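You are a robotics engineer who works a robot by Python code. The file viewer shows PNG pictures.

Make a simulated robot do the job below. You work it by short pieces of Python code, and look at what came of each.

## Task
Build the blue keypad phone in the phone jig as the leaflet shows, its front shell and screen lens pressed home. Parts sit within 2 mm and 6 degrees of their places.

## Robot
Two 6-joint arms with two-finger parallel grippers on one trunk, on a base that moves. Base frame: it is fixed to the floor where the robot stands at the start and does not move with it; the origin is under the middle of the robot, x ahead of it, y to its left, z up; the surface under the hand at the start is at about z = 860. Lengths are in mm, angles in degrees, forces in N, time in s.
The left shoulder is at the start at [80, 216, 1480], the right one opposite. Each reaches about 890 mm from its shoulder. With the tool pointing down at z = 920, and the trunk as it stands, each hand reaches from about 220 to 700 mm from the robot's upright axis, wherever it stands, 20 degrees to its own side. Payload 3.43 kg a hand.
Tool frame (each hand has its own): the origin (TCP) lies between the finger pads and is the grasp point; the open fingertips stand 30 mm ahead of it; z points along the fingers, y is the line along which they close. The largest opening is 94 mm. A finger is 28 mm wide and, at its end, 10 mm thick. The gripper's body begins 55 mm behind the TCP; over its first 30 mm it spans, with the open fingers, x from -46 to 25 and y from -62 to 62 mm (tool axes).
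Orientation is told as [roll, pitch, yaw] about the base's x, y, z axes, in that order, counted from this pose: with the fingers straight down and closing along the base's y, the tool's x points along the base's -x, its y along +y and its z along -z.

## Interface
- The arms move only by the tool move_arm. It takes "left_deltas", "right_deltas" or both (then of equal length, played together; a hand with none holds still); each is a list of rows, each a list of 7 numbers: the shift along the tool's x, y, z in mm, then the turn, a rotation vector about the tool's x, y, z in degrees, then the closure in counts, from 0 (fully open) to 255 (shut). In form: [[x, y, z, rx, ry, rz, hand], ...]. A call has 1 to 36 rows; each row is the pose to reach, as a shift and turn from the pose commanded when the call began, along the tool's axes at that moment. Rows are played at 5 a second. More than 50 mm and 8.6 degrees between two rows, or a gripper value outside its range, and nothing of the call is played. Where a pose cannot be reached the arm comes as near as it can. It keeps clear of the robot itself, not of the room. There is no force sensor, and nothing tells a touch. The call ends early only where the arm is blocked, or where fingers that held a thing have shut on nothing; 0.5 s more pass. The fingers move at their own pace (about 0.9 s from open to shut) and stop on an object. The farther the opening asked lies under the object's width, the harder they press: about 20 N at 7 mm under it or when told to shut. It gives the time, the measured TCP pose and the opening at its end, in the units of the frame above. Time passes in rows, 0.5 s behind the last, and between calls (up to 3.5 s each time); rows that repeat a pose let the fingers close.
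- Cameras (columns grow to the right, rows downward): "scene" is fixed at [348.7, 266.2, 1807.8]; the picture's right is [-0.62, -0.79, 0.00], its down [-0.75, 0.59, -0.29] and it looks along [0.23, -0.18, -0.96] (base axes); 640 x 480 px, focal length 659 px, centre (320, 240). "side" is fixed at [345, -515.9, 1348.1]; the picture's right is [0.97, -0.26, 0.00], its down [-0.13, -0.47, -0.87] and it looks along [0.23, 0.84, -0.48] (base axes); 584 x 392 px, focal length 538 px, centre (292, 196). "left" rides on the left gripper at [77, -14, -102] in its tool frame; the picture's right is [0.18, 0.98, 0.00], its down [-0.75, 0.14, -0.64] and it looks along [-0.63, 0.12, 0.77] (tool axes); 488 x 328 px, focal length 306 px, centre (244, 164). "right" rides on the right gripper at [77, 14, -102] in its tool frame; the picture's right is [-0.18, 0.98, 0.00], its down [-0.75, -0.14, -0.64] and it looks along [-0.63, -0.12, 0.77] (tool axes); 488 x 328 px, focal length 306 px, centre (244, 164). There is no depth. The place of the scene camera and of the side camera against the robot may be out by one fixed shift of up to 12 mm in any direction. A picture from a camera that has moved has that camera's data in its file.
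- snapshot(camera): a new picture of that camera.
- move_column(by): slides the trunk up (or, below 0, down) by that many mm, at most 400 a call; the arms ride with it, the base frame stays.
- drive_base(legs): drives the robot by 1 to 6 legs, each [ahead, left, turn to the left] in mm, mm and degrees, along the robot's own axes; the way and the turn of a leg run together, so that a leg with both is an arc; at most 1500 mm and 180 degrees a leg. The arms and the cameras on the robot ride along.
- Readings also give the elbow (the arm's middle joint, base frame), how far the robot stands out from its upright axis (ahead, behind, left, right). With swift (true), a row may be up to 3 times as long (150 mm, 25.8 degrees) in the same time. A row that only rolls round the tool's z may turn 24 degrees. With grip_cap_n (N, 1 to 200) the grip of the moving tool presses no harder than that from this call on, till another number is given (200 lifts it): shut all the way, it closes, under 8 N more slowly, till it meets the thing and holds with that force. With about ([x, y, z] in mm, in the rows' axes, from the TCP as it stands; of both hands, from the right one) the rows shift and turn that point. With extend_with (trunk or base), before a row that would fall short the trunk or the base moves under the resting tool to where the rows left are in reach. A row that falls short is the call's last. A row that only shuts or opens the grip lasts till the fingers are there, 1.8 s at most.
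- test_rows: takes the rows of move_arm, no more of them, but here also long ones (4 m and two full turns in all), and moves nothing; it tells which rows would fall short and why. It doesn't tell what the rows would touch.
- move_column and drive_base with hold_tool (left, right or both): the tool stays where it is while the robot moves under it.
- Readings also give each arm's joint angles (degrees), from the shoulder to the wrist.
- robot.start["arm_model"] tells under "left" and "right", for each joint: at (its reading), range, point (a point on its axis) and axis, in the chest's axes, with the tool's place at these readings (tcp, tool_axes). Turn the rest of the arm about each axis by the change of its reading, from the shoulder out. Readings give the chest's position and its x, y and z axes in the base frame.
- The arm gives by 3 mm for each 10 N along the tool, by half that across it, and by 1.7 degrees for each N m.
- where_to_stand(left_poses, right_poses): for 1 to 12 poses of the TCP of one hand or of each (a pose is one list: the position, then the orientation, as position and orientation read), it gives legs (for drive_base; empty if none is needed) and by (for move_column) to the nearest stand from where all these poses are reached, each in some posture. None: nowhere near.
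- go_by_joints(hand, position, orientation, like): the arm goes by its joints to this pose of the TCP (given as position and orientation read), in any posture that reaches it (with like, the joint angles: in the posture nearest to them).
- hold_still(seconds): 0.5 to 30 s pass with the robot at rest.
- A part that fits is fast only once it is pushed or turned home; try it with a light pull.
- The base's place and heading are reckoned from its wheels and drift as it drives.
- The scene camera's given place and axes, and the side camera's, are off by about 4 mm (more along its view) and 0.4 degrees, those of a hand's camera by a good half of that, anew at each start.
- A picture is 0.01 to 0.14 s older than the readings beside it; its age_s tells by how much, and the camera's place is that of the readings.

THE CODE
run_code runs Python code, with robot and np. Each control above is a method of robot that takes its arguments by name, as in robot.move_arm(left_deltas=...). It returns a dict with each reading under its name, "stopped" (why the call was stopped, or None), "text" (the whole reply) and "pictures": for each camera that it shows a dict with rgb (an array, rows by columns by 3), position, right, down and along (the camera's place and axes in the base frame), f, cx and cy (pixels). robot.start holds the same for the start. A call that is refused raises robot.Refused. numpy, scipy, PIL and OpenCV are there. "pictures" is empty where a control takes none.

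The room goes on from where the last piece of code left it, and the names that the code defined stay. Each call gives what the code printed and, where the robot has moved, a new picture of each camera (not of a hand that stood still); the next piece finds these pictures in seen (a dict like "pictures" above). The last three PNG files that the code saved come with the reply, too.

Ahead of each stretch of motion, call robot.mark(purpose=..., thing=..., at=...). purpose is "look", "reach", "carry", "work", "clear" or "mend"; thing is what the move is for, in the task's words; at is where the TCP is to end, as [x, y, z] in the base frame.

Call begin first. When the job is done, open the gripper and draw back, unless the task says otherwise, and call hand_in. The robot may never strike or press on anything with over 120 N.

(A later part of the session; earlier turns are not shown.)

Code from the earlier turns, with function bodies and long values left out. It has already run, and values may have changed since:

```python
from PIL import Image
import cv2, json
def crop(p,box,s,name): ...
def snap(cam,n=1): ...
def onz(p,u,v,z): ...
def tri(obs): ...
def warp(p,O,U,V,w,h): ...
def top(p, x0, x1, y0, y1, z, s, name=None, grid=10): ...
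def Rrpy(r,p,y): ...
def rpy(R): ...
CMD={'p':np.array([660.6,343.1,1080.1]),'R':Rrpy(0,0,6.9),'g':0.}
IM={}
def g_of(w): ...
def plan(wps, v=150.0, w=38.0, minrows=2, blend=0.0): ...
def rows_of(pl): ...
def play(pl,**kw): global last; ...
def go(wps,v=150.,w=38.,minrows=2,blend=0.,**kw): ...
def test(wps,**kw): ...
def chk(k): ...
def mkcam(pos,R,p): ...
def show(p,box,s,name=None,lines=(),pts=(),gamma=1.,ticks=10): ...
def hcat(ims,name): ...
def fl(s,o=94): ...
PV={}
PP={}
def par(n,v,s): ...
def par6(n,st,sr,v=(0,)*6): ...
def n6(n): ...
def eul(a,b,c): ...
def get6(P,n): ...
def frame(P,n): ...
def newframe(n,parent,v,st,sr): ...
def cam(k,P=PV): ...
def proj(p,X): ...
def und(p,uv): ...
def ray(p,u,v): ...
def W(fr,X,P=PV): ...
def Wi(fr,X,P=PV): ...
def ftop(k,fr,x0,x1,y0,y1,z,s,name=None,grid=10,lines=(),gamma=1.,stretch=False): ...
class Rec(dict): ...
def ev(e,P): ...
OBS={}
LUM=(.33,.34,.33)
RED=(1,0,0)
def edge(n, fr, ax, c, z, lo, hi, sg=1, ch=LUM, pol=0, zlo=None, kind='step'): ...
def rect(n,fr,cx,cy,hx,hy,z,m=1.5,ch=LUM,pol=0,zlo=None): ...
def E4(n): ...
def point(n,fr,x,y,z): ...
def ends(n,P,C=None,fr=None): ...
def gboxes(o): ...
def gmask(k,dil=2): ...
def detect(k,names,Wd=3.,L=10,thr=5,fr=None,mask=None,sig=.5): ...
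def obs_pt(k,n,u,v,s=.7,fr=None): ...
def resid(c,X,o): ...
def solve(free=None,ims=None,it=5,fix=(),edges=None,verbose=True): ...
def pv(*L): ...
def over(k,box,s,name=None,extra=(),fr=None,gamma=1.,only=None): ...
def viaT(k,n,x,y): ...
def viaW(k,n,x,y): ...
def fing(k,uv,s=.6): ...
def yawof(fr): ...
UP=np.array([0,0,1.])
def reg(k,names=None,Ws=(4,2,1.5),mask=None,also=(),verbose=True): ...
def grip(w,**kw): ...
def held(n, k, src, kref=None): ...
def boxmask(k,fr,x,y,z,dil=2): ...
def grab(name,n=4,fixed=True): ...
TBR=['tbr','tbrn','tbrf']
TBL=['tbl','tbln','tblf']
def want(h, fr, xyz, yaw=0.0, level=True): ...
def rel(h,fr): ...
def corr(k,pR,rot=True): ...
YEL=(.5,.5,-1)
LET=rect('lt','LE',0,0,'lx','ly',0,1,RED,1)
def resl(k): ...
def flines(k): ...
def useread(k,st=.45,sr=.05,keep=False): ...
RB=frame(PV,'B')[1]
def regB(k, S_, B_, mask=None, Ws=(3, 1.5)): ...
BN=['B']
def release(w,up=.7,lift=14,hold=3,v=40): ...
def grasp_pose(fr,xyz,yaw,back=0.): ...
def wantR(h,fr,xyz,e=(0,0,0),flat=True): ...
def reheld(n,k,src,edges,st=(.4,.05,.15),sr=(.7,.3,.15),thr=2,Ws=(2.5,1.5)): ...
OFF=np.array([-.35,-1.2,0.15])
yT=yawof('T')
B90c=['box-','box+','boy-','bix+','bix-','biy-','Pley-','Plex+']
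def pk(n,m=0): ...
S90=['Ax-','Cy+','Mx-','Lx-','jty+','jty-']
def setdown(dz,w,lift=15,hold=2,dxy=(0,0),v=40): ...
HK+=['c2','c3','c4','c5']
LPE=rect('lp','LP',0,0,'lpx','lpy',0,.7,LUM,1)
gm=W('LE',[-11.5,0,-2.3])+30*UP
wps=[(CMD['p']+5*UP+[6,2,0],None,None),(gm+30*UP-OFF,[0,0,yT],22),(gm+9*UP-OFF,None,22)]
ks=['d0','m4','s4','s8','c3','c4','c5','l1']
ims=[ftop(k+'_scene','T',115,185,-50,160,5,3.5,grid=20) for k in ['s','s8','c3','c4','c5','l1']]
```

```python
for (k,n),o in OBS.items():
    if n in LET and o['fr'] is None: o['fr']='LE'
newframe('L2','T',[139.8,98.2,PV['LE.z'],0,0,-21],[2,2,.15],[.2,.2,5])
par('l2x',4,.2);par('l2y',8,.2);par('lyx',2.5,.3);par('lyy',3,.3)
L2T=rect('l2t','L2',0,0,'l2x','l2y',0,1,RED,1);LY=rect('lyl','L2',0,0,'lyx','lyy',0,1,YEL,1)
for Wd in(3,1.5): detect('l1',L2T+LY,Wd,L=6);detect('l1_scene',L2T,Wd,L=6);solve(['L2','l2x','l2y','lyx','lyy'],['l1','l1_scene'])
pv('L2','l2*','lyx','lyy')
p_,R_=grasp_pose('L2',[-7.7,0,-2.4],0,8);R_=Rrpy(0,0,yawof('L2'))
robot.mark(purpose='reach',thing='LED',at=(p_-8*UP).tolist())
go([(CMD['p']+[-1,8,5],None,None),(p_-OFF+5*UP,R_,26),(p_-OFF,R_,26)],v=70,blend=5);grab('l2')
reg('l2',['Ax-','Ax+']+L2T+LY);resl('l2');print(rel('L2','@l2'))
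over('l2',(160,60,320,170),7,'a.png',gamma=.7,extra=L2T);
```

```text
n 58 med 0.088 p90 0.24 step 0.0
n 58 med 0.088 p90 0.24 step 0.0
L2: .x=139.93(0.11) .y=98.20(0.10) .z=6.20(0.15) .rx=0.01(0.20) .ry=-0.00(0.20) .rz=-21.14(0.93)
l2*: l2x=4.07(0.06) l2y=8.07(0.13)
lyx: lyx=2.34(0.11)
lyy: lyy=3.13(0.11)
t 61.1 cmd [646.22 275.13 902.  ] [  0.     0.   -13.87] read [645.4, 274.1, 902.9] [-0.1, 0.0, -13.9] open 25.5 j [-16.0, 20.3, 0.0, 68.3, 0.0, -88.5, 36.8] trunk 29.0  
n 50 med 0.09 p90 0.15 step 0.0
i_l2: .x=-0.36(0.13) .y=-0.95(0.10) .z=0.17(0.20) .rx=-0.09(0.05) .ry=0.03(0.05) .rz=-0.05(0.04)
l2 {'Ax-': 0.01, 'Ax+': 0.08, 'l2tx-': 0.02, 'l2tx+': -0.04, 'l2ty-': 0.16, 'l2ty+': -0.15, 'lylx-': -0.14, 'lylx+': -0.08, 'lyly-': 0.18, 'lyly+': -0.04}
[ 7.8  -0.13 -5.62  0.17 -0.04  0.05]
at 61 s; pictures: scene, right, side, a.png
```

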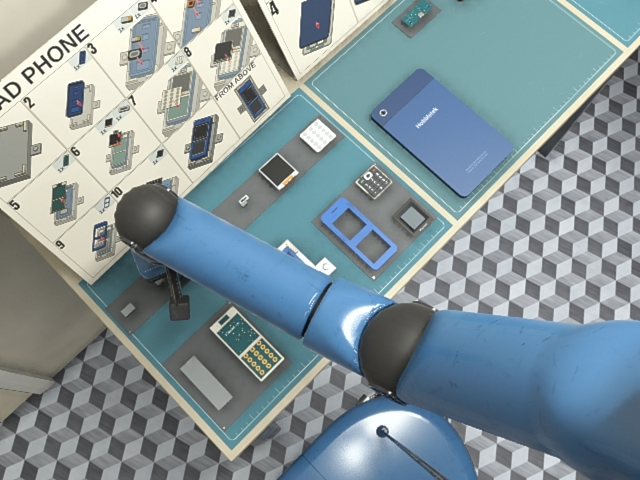

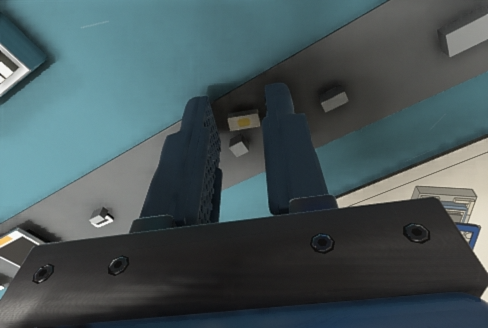

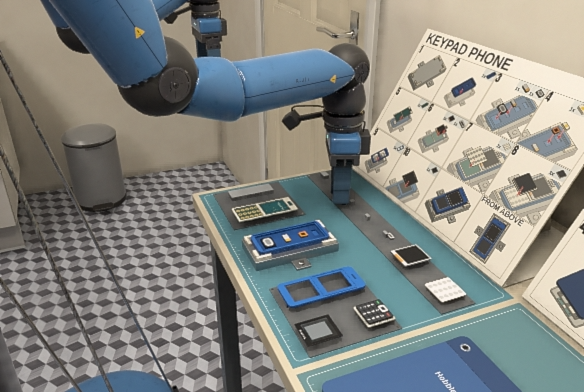

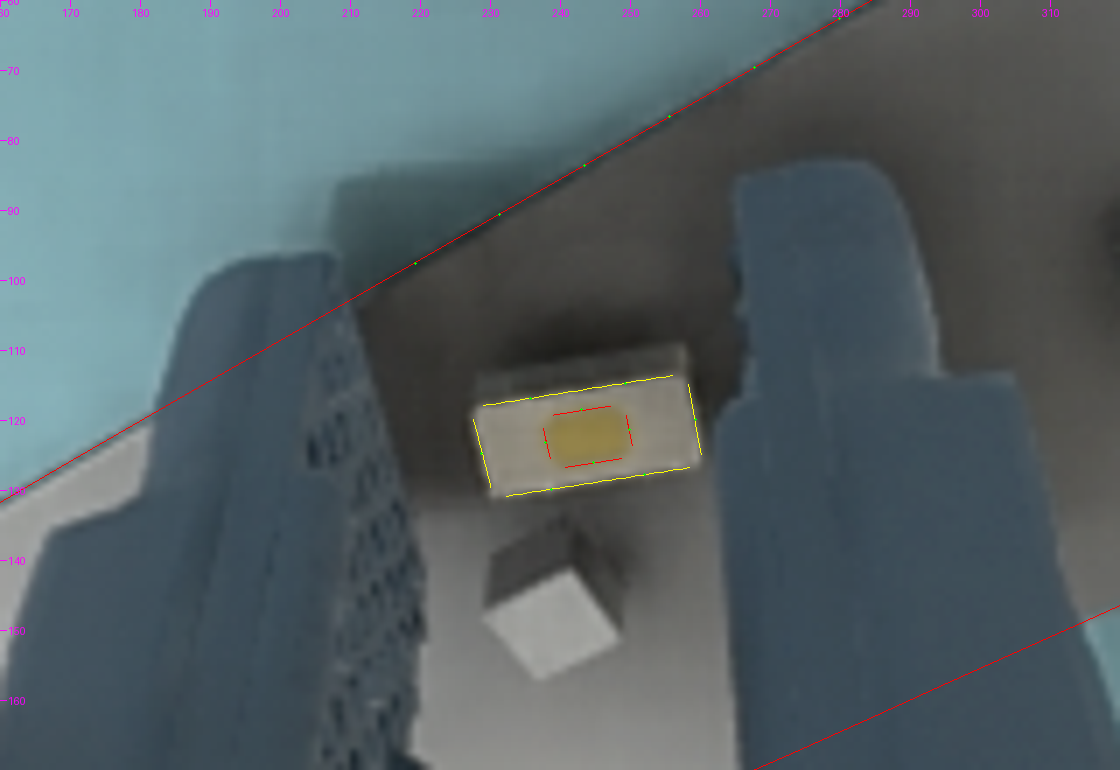

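```python
HK.append('l2')
def down_grip(k,dvec,w,cap=7,v=20,close=255.):
    Ru=frame(PV,'@'+k)[1]
    pl=plan([(CMD['p']+Ru@np.array(dvec),None,w)],v=v)
    pl+=[(pl[-1][0],pl[-1][1],pl[-1][2]),(pl[-1][0],pl[-1][1],close)]
    return play(pl,grip_cap_n=cap)
d=rel('L2','@l2');down_grip('l2',[d[0]-7.8,d[1],d[2]-2.4],23);grab('l3')
reg('l3',['Ax-','Ax+']);print(rel('L2','@l3'))
held('hl3','l3','L2');par('hl3.y',0,.1);par('hl3.rz',0,1);PP['hl3.z']=(PV['hl3.z'],.1)
LE_=['l2tx-','l2tx+']+LY
for Wd in(2.5,1.5): detect('l3',LE_,Wd,fr='hl3',thr=1.5,L=7);solve(['hl3'],['l3'])
pv('hl3');resl('l3')
over('l3',(200,80,280,160),9,'b.png',extra=L2T,fr='hl3',gamma=.6);
```

```text
t 63.3 cmd [646.18 274.99 893.98] [  0.     0.   -13.87] read [645.7, 273.1, 894.5] [-0.1, 0.0, -13.8] open 15.5 j [-16.0, 20.5, 0.0, 66.5, 0.0, -87.0, 36.7] trunk 29.0  
n 38 med 0.102 p90 0.19 step 0.0
i_l3: .x=-0.57(0.14) .y=-1.50(0.45) .z=0.21(0.20) .rx=-0.08(0.05) .ry=0.03(0.05) .rz=0.03(0.04)
[ 7.87  0.56  2.37  0.15 -0.04 -0.03]
n 46 med 0.094 p90 0.19 step 0.0
n 46 med 0.099 p90 0.19 step 0.0
hl3: .x=7.27(0.10) .y=-0.04(0.09) .z=2.37(0.10) .rx=-0.04(0.95) .ry=-0.19(0.86) .rz=0.23(0.87)
l3 {'Ax-': 0.05, 'Ax+': -0.01, 'l2tx-': 0.01, 'l2tx+': 0.1, 'lylx-': -0.16, 'lylx+': -0.04, 'lyly-': 0.22}
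at 63 s; pictures: scene, right, side, b.png
```

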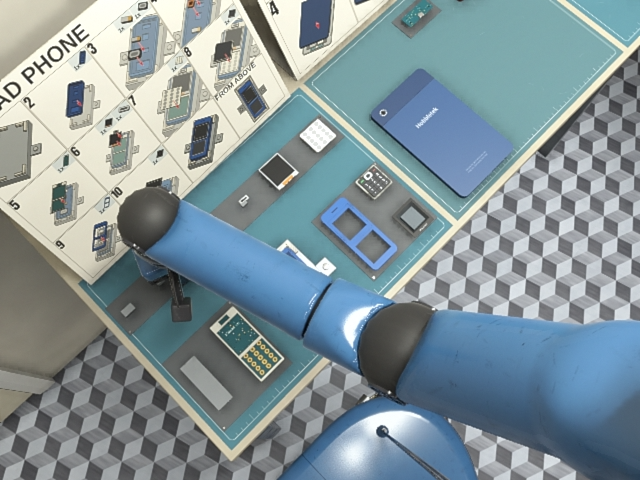

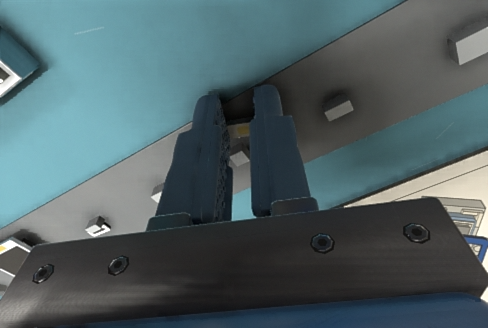

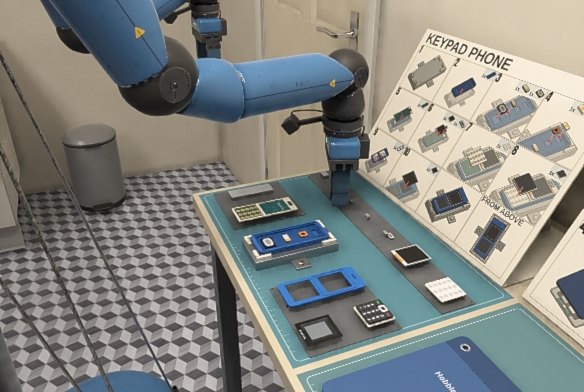

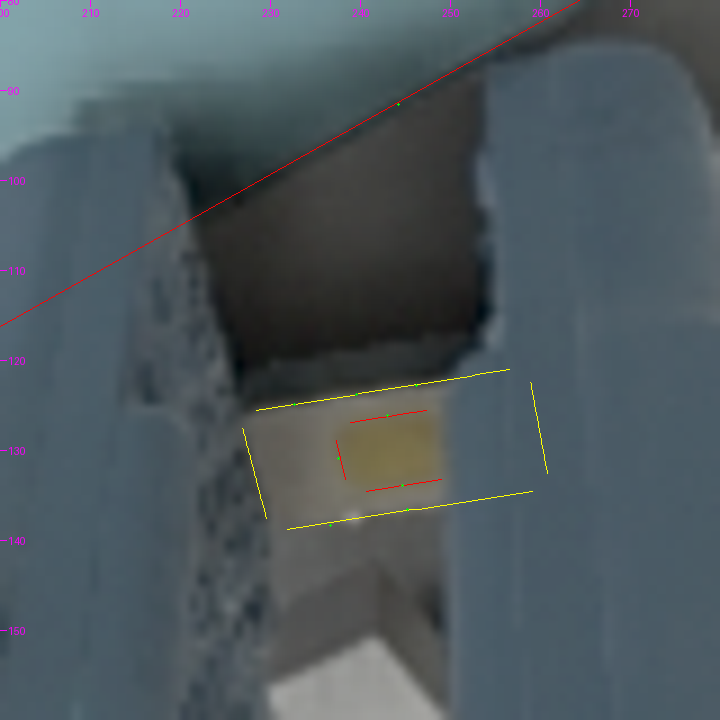

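```python
HK.append('l3')
newframe('CP','T',[151.9,87.3,9,0,0,0],[1,1,.5],[1e-3,1e-3,.2]);par('cpx',4,.5)
CPE=rect('cp','CP',0,0,'cpx','cpx',0,.7,LUM,1)
newframe('MP','T',[151.9,142.4,9,0,0,0],[1,1,.5],[1e-3,1e-3,.2]);par('mpx',3,.5);par('mpy',6,.5)
MPE=rect('mp','MP',0,0,'mpx','mpy',0,.7,LUM,1)
for Wd in(2.5,1.5):
    for k in['l1','l2','l3','c5_side','c5_scene']: detect(k,CPE+MPE,Wd,L=7)
    solve(['i_l1','i_l2','i_l3','CP','MP','cpx','mpx','mpy','L2'],['l1','l2','l3','c5_side','c5_scene','l1_scene'])
pv('CP','MP','L2','i_l1','i_l2','i_l3');d=rel('L2','@l3');print(d,rel('L2','@l2'))
par('hl3.z',d[2],.05);solve(['hl3'],['l3']);pv('hl3')
```

```text
n 198 med 0.078 p90 0.2 step 0.0
n 199 med 0.08 p90 0.2 step 0.0
CP: .x=151.75(0.21) .y=87.46(0.22) .z=9.13(0.29) .rx=0.00 .ry=0.00 .rz=-0.00(0.20)
MP: .x=151.74(0.20) .y=142.59(0.19) .z=9.13(0.29) .rx=0.00 .ry=0.00 .rz=0.01(0.19)
L2: .x=139.90(0.10) .y=97.93(0.21) .z=6.21(0.14) .rx=0.00(0.20) .ry=0.00(0.20) .rz=-21.11(0.78)
i_l1: .x=-0.79(0.13) .y=-2.26(0.22) .z=-0.07(0.20) .rx=-0.14(0.04) .ry=0.30(0.05) .rz=-0.10(0.04)
i_l2: .x=-0.31(0.12) .y=-1.24(0.20) .z=0.12(0.18) .rx=-0.09(0.05) .ry=0.03(0.05) .rz=-0.05(0.04)
i_l3: .x=-0.62(0.13) .y=-1.31(0.20) .z=0.25(0.18) .rx=-0.08(0.05) .ry=0.02(0.05) .rz=0.03(0.04)
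[ 8.03  0.13  2.34  0.15 -0.03 -0.  ] [ 7.75 -0.13 -5.55  0.16 -0.04  0.08]
n 61 med 0.089 p90 0.2 step 0.0
hl3: .x=7.29(0.08) .y=-0.04(0.09) .z=2.34(0.05) .rx=-0.04(0.95) .ry=-0.20(0.86) .rz=0.23(0.87)
at 63 s; pictures: none, as the robot has not moved
```

```python
PV['hl3.rz']=0.1
p_,R_=wantR('hl3',BN[0],[42.8,0,1.5])
robot.mark(purpose='carry',thing='LED',at=(p_-4*UP).tolist())
go([(CMD['p']+34*UP,None,None),(p_-OFF+16*UP,R_,None),(p_-OFF,R_,None)],v=100,blend=8);grab('l4')
S0=['Ax-','Bx+','By-','Cy+','jty+','jty-']+TBL+TBR
B0=['box+','boy-','boy+','bix+','biy-']
regB('l4',S0,B0);resl('l4')
reheld('hl4','l4','hl3',LE_,st=(.4,.05,.05),sr=(.3,.7,.6),thr=1.5)
over('l4',(120,0,360,200),5,'a.png',extra=[pk('le')],gamma=.6);
```

```text
t 65.9 cmd [559.   165.48 914.03] [ 0.06 -0.02  7.31] read [559.1, 162.2, 913.6] [0.1, -0.1, 7.2] open 15.5 j [-5.2, 0.5, 0.0, 96.5, 0.1, -96.9, 4.9] trunk 29.0  
n 113 med 0.116 p90 0.31 step 0.002
i_l4: .x=-0.23(0.09) .y=-1.73(0.06) .z=-0.12(0.08) .rx=0.02(0.04) .ry=-0.06(0.04) .rz=-0.13(0.03)
shell [0.14 0.14 0.04] tip in shell [35.58 -0.13 -1.12  0.02 -0.06 -0.18]
l4 {'Ax-': 0.03, 'Bx+': 0.14, 'By-': -0.25, 'Cy+': -0.05, 'jty+': 0.23, 'jty-': -0.14, 'tbl': 0.68, 'tblf': -0.3, 'tbr': 0.22, 'tbrn': 0.11, 'tbrf': -0.65, 'box+': -0.14, 'boy-': -0.1, 'boy+': 0.23, 'bix+': 0.14, 'biy-': -0.06}
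hl4: .x=7.31(0.08) .y=-0.05(0.05) .z=2.34(0.05) .rx=-0.06(0.30) .ry=-0.37(0.65) .rz=0.24(0.57)
part in shell [42.89 -0.2   1.24 -0.05 -0.43  0.06]
at 66 s; pictures: scene, right, side, a.png
```

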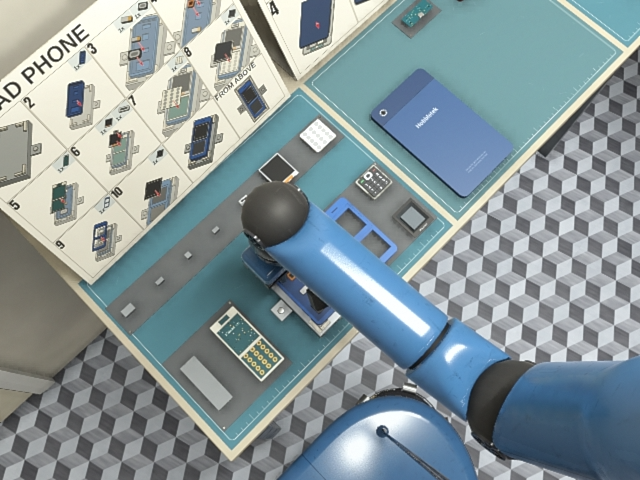

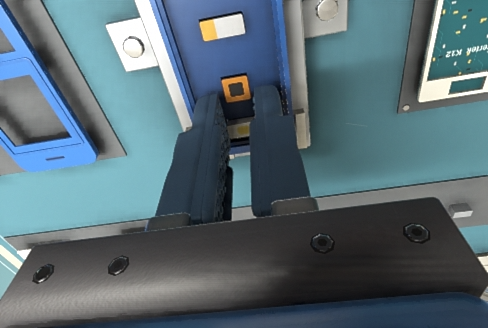

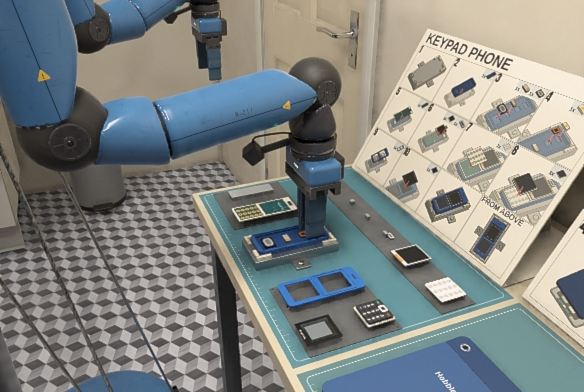

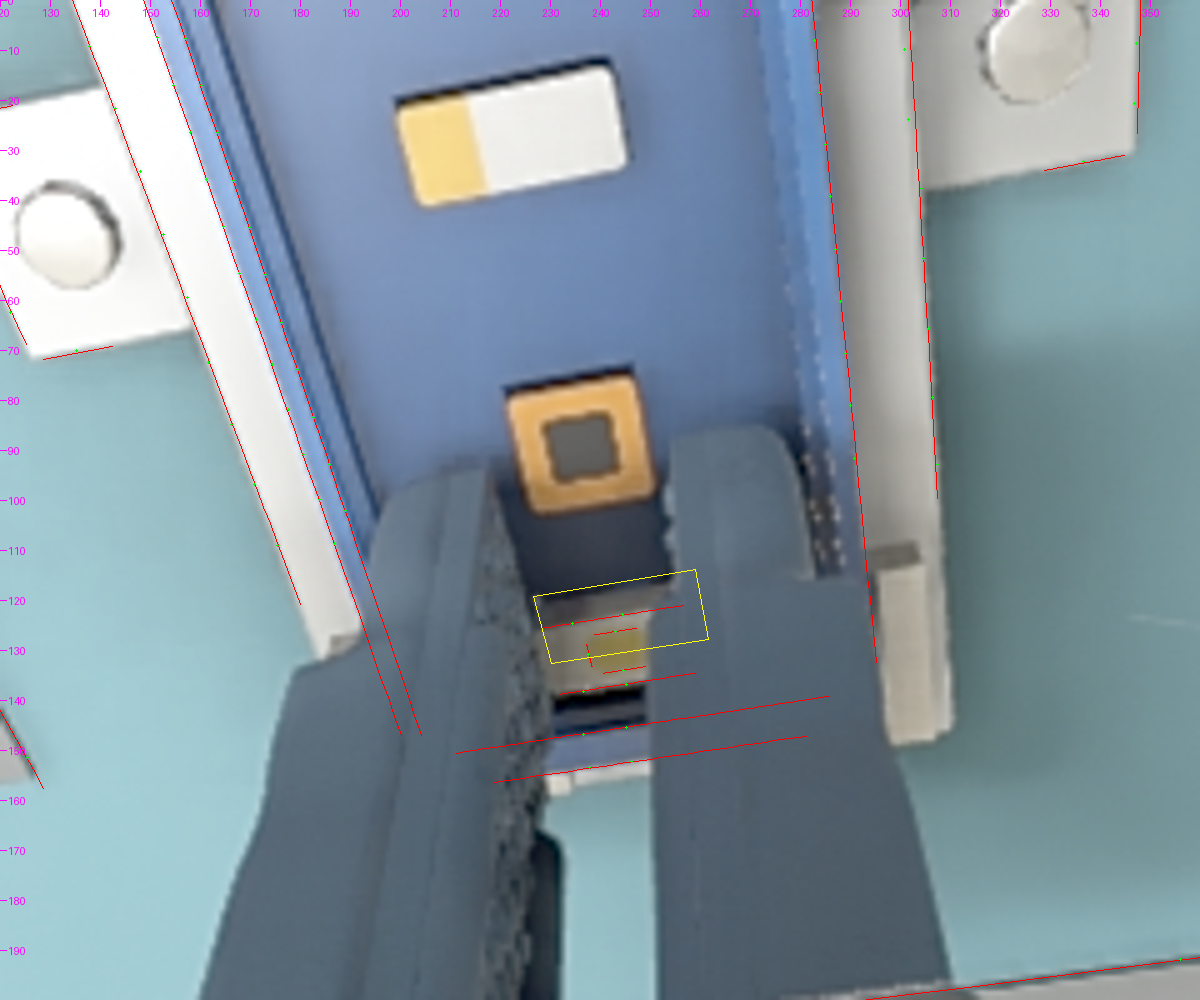

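```python
go([(CMD['p']+RB@[.15,.1,-3.4],None,None)],v=6);grab('l5')
regB('l5',S0,B0);reheld('hl5','l5','hl3',LE_,st=(.4,.05,.05),sr=(.3,.7,.6),thr=1.5)
```

```text
t 67.3 cmd [559.13 165.6  910.63] [ 0.06 -0.02  7.31] read [558.9, 163.5, 910.0] [0.1, 0.0, 7.1] open 15.5 j [-5.2, 0.6, 0.0, 95.8, 0.1, -96.4, 5.0] trunk 29.0  
n 87 med 0.144 p90 0.26 step 0.001
i_l5: .x=-0.18(0.09) .y=-1.75(0.06) .z=0.11(0.07) .rx=-0.01(0.04) .ry=0.04(0.05) .rz=-0.19(0.04)
shell [ 0.05  0.14 -0.02] tip in shell [35.82 -0.03 -4.28 -0.01  0.04 -0.17]
hl5: .x=7.29(0.08) .y=-0.06(0.05) .z=2.34(0.05) .rx=-0.06(0.30) .ry=-0.40(0.65) .rz=0.20(0.57)
part in shell [43.11 -0.11 -1.94 -0.06 -0.36  0.02]
at 67 s; pictures: scene, right, side
```

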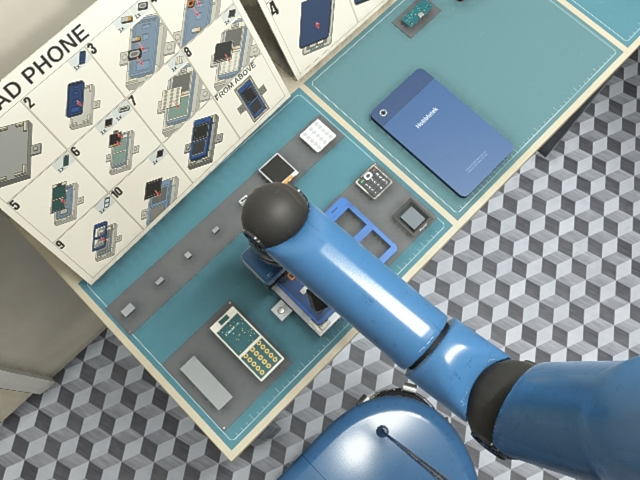

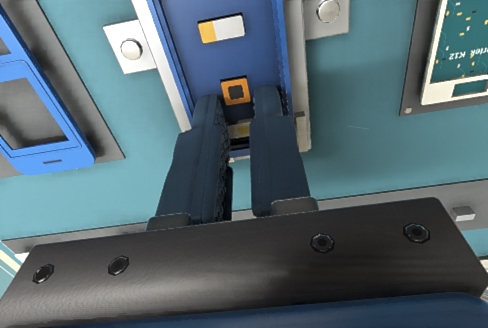

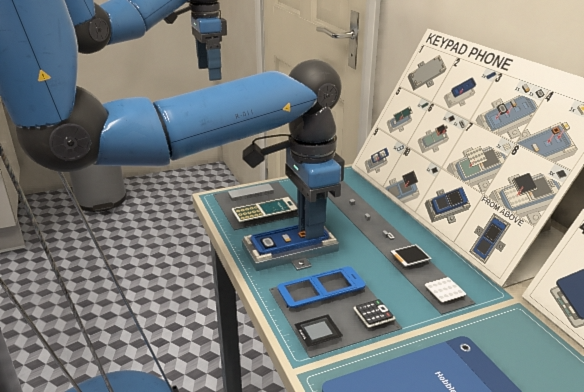

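```python
robot.mark(purpose='clear',thing='LED',at=(CMD['p']+15*UP).tolist())
setdown(.3,19.3,lift=16);grab('l6')
regB('l6',S0,B0);HK+=['l4','l5','l6']
hcat([over('l6',(180,50,300,150),7,None,gamma=.6),ftop('l6',BN[0],-20,60,-24,24,-2.5,9,grid=5)],'a.png')
hcat([ftop(k,'T',-65,55,85,145,13,5.3,grid=5 if 0 else 10) for k in ['s_scene','d0_side','a2','a5','a7']],'b.png')
hcat([show(cam('m1'),(0,125,115,215),7),show(cam('a7'),(390,50,488,180),7)],'c.png')
```

```text
t 68.9 cmd [559.13 165.6  926.33] [ 0.06 -0.02  7.31] read [558.3, 164.1, 927.2] [0.1, 0.0, 7.1] open 19.7 j [-5.3, 0.6, 0.0, 98.6, 0.1, -99.1, 5.1] trunk 29.0  
n 103 med 0.093 p90 0.33 step 0.001
i_l6: .x=-0.61(0.10) .y=-1.47(0.07) .z=-0.21(0.09) .rx=-0.01(0.04) .ry=0.03(0.04) .rz=-0.20(0.03)
shell [ 0.08  0.16 -0.07] tip in shell [35.4   0.32 11.1  -0.    0.03 -0.13]
at 69 s; pictures: scene, right, side, a.png, b.png, c.png
```

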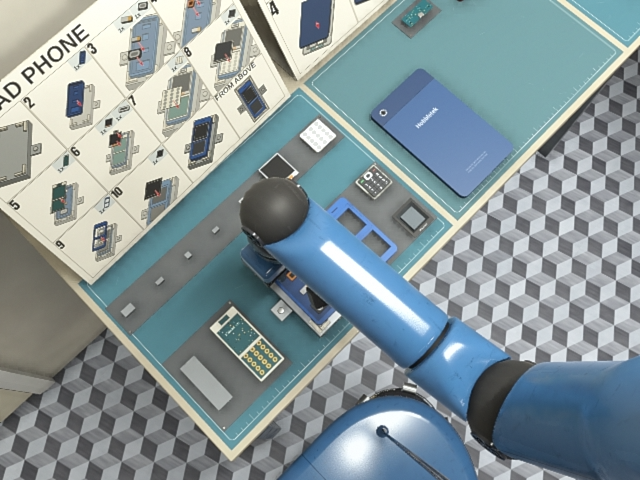

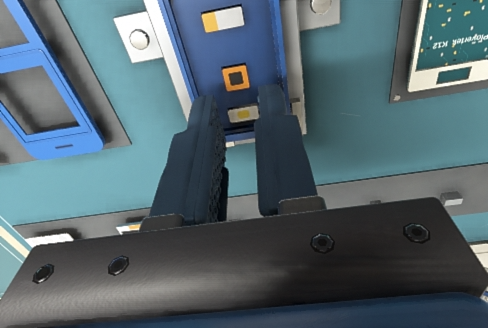

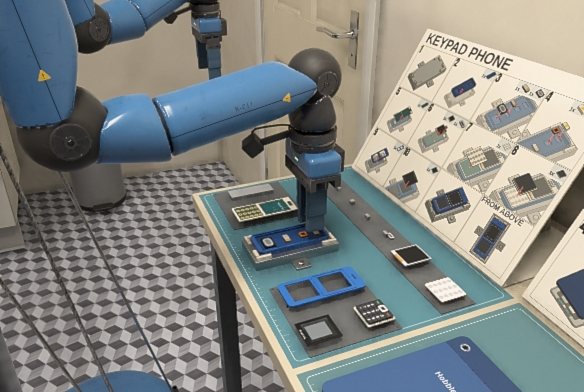

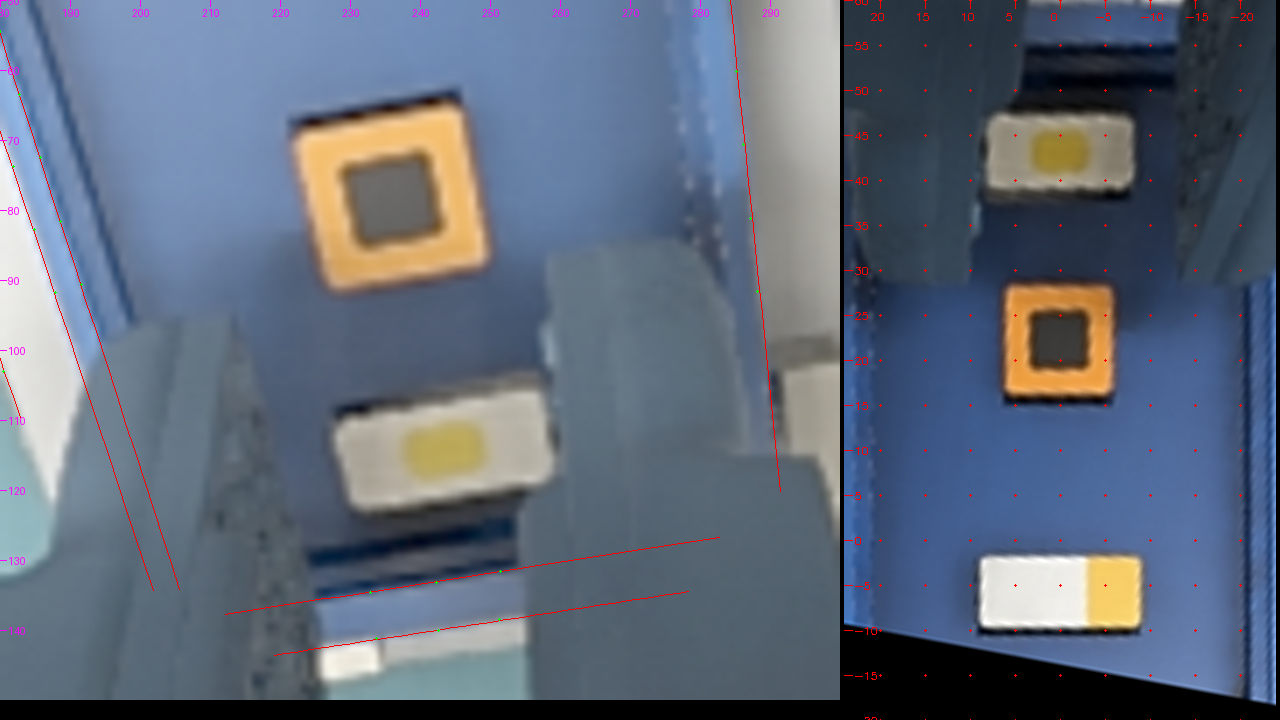

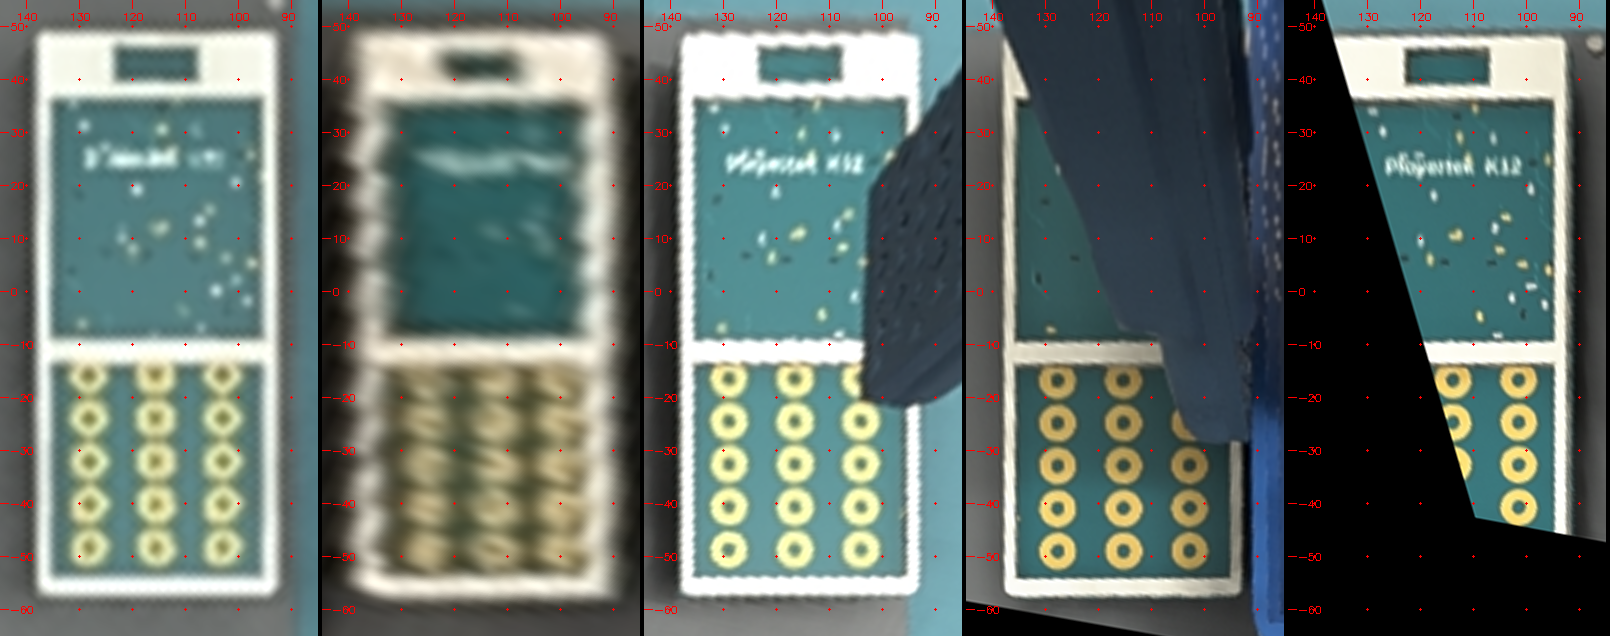

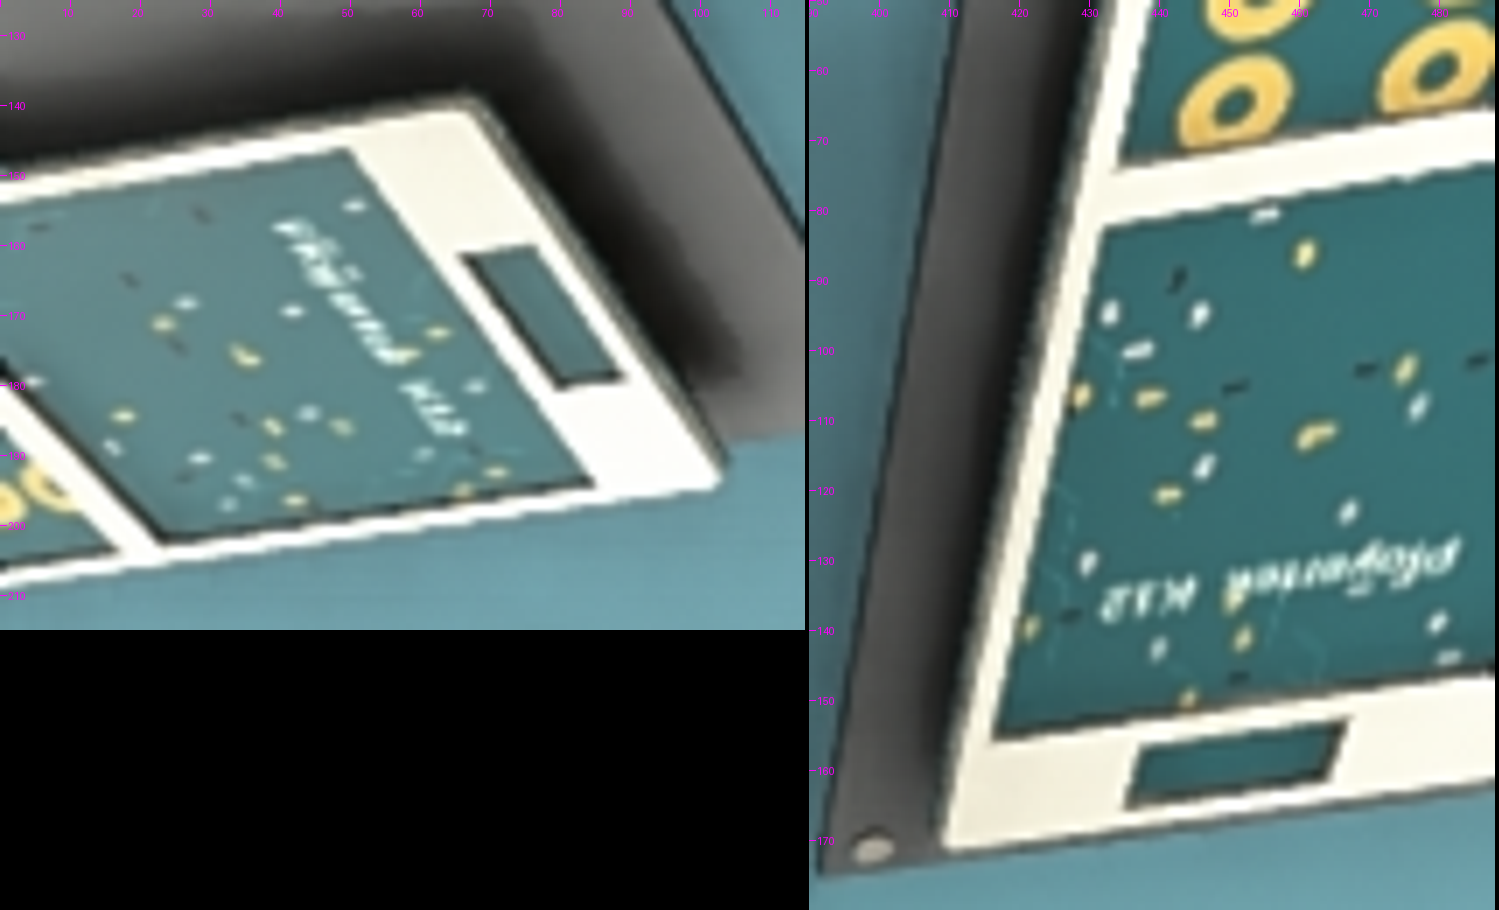

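```python
newframe('PC','T',[-4.7,115.4,13,0,0,0],[2,2,2],[.1,.1,1])
for n,v in dict(qL=52.8,qW=22.5,qkc=-28.9,qkx=20.3,qky=20.3,qdc=18.3,qdx=22.8,qdy=20.3,qec=47.3,qex=3.4,qey=8.2,qH=3,qD=1.7).items(): par(n,v,1)
QT=rect('qt','PC',0,0,'qL','qW',0,2,RED,1);QK=rect('qk','PC','qkc',0,'qkx','qky',0,1.5,(0,0,1),-1);QD=rect('qd','PC','qdc',0,'qdx','qdy',0,1.5,RED,-1);QE=rect('qe','PC','qec',0,'qex','qey',0,1,RED,-1)
QB=rect('qb','PC',0,0,'qL','qW','-qH',2,(0,.5,.5),1)
QI=['a1','a2','a3','a6','a7','m1','l4','l6','s_scene']
for Wd in(2.5,1.2):
    for k in QI: detect(k,QT+QK+QD+QE,Wd,thr=10)
    solve(['PC','q*'],QI)
def blob(k,X,r,ch=YEL):
    c=cam(k);uv=proj(c,X);a=IM[k]['rgb'].astype(float)@np.array(ch)
    for _ in range(3):
        yy,xx=np.mgrid[:a.shape[0],:a.shape[1]];m=(xx+.5-uv[0])**2+(yy+.5-uv[1])**2<r*r
        w=np.clip(np.percentile(a[m],70)-a,0,None)*m;uv=np.array([(w*(xx+.5)).sum(),(w*(yy+.5)).sum()])/w.sum()
    return uv
ob=[(cam(k),*blob(k,W('PC',[-27.8,-12.6,-1.7]),3.3)) for k in['a2','a3','a6','a7']]
X,e=tri(ob);print(Wi('PC',X),e)
detect('a7',['qby-'],1.2,thr=2);detect('m1',['qbx+','qby+'],1.2,thr=2);detect('l4',['qby-'],1.2,thr=2);solve(['qH'],['a7','m1','l4'])
pv('PC','q*')
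def prof(k,n,fr=None,rng=(-3,8),lo=.1,hi=.9):
    # colour profile down the side face under a top edge, per mm of height
    c=cam(k);AB=ends(n,PV,None,fr);zs=np.arange(rng[0],rng[1]+.01,.5);m=gmask(k)
    X=AB[0]+np.linspace(lo,hi,150)[:,None]*(AB[1]-AB[0]);G=(proj(c,X[:,None]-zs[None,:,None]*UP)-.5).astype(np.float32)
    ok=~cv2.remap(m,G[...,0],G[...,1],cv2.INTER_NEAREST,borderValue=1).any(1)
    a=cv2.remap(IM[k]['rgb'].astype(np.float32),G[...,0],G[...,1],cv2.INTER_CUBIC)[ok].mean(0)
    print(k,n,' '.join(f'{z:g}:{int(p[0])},{int(p[1])},{int(p[2])}' for z,p in zip(zs,a)))
prof('a7','qty-',rng=(-1,6));prof('m1','qtx+',rng=(-1,6));prof('m1','qty+',rng=(-1,6))
prof('m4','biy-',rng=(-1,10));prof('m4','Pcay-',rng=(-1,4))
```

```text
n 1428 med 0.092 p90 0.26 step 0.001
n 1429 med 0.092 p90 0.26 step 0.0
[-27.54696627 -12.36882434  -1.80639003] [array([-0.1, -0.1]), array([ 0. , -0.2]), array([0. , 0.2]), array([0. , 0.1])]
n 420 med 0.109 p90 0.28 step 0.0
PC: .x=-4.19(0.04) .y=115.30(0.02) .z=12.47(0.03) .rx=-0.07(0.07) .ry=0.04(0.04) .rz=0.15(0.03)
q*: qL=52.97(0.04) qW=22.42(0.03) qkc=-29.31(0.05) qkx=20.25(0.04) qky=20.28(0.04) qdc=18.08(0.05) qdx=23.04(0.03) qdy=20.23(0.04) qec=47.27(0.05) qex=3.55(0.04) qey=8.06(0.05) qH=2.42(0.10) qD=1.70
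a7 qty- -1:254,252,238 -0.5:236,234,220 0:188,187,173 0.5:140,141,128 1:117,120,110 1.5:100,106,99 2:77,85,80 2.5:53,61,58 3:35,42,41 3.5:25,31,29 4:23,27,26 4.5:26,27,26 5:29,30,28 5.5:31,32,30 6:34,34,32
m1 qtx+ -1:257,256,251 -0.5:248,247,239 0:204,204,193 0.5:147,148,136 1:119,121,111 1.5:113,117,108 2:95,100,93 2.5:64,70,65 3:37,43,39 3.5:24,28,25 4:23,25,22 4.5:25,26,23 5:27,27,24 5.5:28,27,24 6:28,27,25
m1 qty+ -1:245,244,235 -0.5:212,211,200 0:167,166,155 0.5:131,131,121 1:108,109,100 1.5:88,90,83 2:66,70,64 2.5:47,51,46 3:34,37,34 3.5:27,30,27 4:25,27,25 4.5:27,29,27 5:30,31,29 5.5:32,32,30 6:33,33,31
m4 biy- -1:114,153,214 -0.5:109,146,204 0:70,103,155 0.5:25,53,98 1:8,33,74 1.5:27,51,92 2:66,91,135 2.5:88,116,162 3:92,120,168 3.5:92,119,166 4:78,102,144 4.5:46,68,104 5:17,33,63 5.5:0,12,38 6:-1,8,31 6.5:10,21,44 7:35,46,70 7.5:66,79,105 8:86,100,130 8.5:90,106,139 9:88,105,141 9.5:87,106,143 10:87,106,145
m4 Pcay- -1:100,115,146 -0.5:94,107,136 0:67,79,105 0.5:32,43,65 1:10,20,40 1.5:12,21,41 2:35,44,65 2.5:64,74,97 3:80,92,116 3.5:83,96,122 4:80,93,121
at 69 s; pictures: none, as the robot has not moved
```

```python
def approach(fr,xyz,w,thing,yaw=0,h=8,via=None,v=110,top_=22):
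    p_=W(fr,xyz)+30*UP;R_=Rrpy(0,0,yawof(fr)+yaw)
    robot.mark(purpose='reach',thing=thing,at=p_.tolist())
    go((via or [])+[(p_-OFF+(h+top_)*UP,R_,w),(p_-OFF+h*UP,R_,w)],v=v,w=41,blend=8)
approach('PC',[-7,0,-2.1],57,'circuit board',top_=18);grab('p1')
SP_=['Bx-','Bx+','By-','jty+','My+','tk0','tk1','tk2','Lx-']+TBL
reg('p1',['Bx-','jty+','My+']+TBL+QT+QK+QD+QE);resl('p1');print(rel('PC','@p1'))
over('p1',(0,0,488,250),3,'a.png');
```

```text
t 70.9 cmd [501.65 271.13 908.46] [0.   0.   7.43] read [501.7, 270.2, 908.0] [-0.2, 0.2, 7.5] open 56.9 j [-24.8, -1.5, 0.0, 97.7, -0.2, -96.5, 24.3] trunk 29.0  
n 105 med 0.106 p90 0.28 step 0.0
i_p1: .x=-0.11(0.05) .y=-1.88(0.04) .z=0.01(0.07) .rx=-0.20(0.04) .ry=0.16(0.04) .rz=0.05(0.04)
p1 {'jty+': -0.01, 'My+': 0.09, 'tbl': 0.1, 'tbln': 0.06, 'qtx-': 0.2, 'qtx+': -0.05, 'qty-': -0.1, 'qty+': 0.02, 'qkx-': -0.37, 'qkx+': 0.24, 'qky-': 0.16, 'qky+': -0.11, 'qdx-': -0.04, 'qdx+': 0.0, 'qdy-': 0.07, 'qdy+': -0.17, 'qex-': 0.01, 'qex+': -0.05, 'qey-': -0.05, 'qey+': -0.11}
[ 6.96  0.81 -5.74  0.15 -0.19 -0.05]
at 71 s; pictures: scene, right, side, a.png
```

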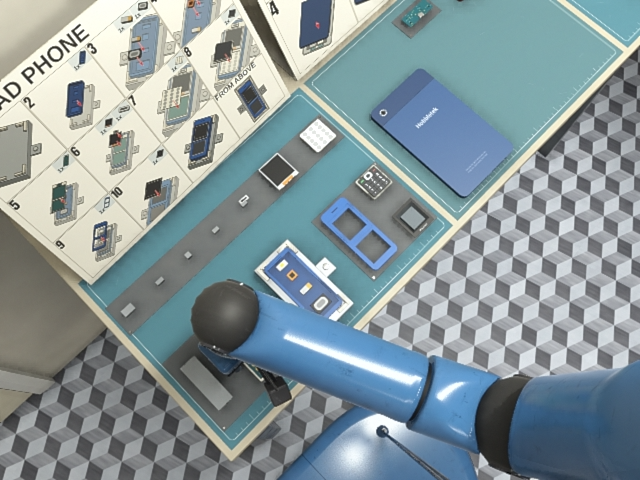

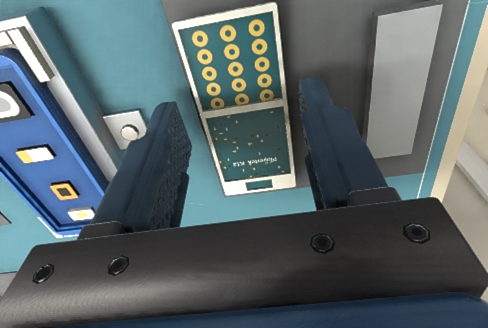

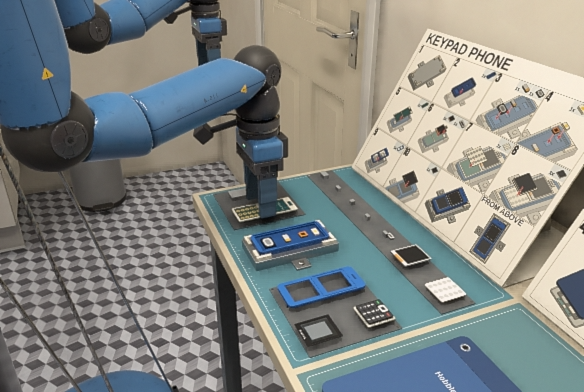

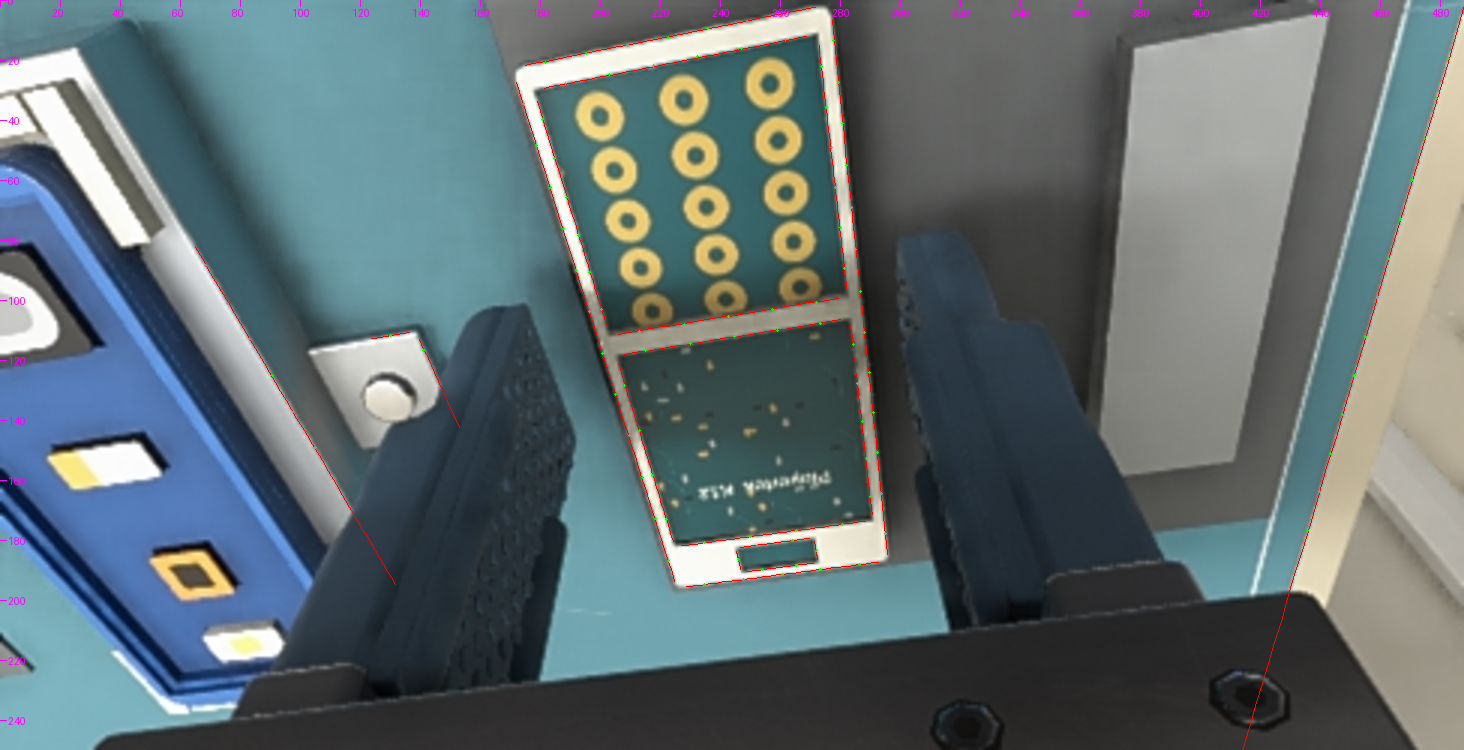

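```python
HK.append('p1');d=rel('PC','@p1');down_grip('p1',[0,d[1]*.6,d[2]-1.7],52,close=g_of(36));grab('p2')
reg('p2',['Bx-','jty+','My+','Ly+']+TBL);print(rel('PC','@p2'))
QA=QT+QK+QD+QE
def hold0(n,k,src,edges,yaw=0,sz=.15,thr=4):
    held(n,k,src);par(n+'.y',0,.3);par(n+'.rz',yaw,.5);PP[n+'.z']=(PV[n+'.z'],sz)
    for Wd in(2.5,1.5): detect(k,edges,Wd,fr=n,thr=thr);solve([n],[k],verbose=False)
    pv(n);resl(k)
hold0('hp2','p2','PC',QA)
over('p2',(130,0,350,220),5,'a.png');
```

```text
t 73.5 cmd [501.57 271.58 901.02] [0.   0.   7.43] read [501.5, 270.8, 901.0] [0.0, -0.3, 7.5] open 44.6 j [-24.8, -1.6, 0.0, 96.6, 0.0, -94.7, 24.3] trunk 29.0  
n 20 med 0.076 p90 0.29 step 0.0
i_p2: .x=-0.27(0.18) .y=-1.32(0.10) .z=0.12(0.08) .rx=0.03(0.05) .ry=-0.30(0.05) .rz=0.06(0.05)
[ 6.81 -0.33  1.54 -0.02  0.29 -0.06]
hp2: .x=6.86(0.06) .y=-0.01(0.03) .z=1.67(0.10) .rx=-0.04(0.30) .ry=0.16(0.10) .rz=0.02(0.05)
p2 {'jty+': -0.02, 'My+': -0.02, 'tbl': -0.02, 'tbln': 0.02, 'qtx-': 0.2, 'qtx+': -0.06, 'qty-': -0.06, 'qty+': 0.11, 'qkx-': -0.36, 'qkx+': 0.24, 'qky-': 0.05, 'qky+': -0.14, 'qdx-': -0.06, 'qdx+': 0.0, 'qdy-': 0.15, 'qdy+': -0.11, 'qex-': 0.12, 'qex+': -0.06, 'qey-': -0.0, 'qey+': -0.02}
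at 74 s; pictures: scene, right, side, a.png
```

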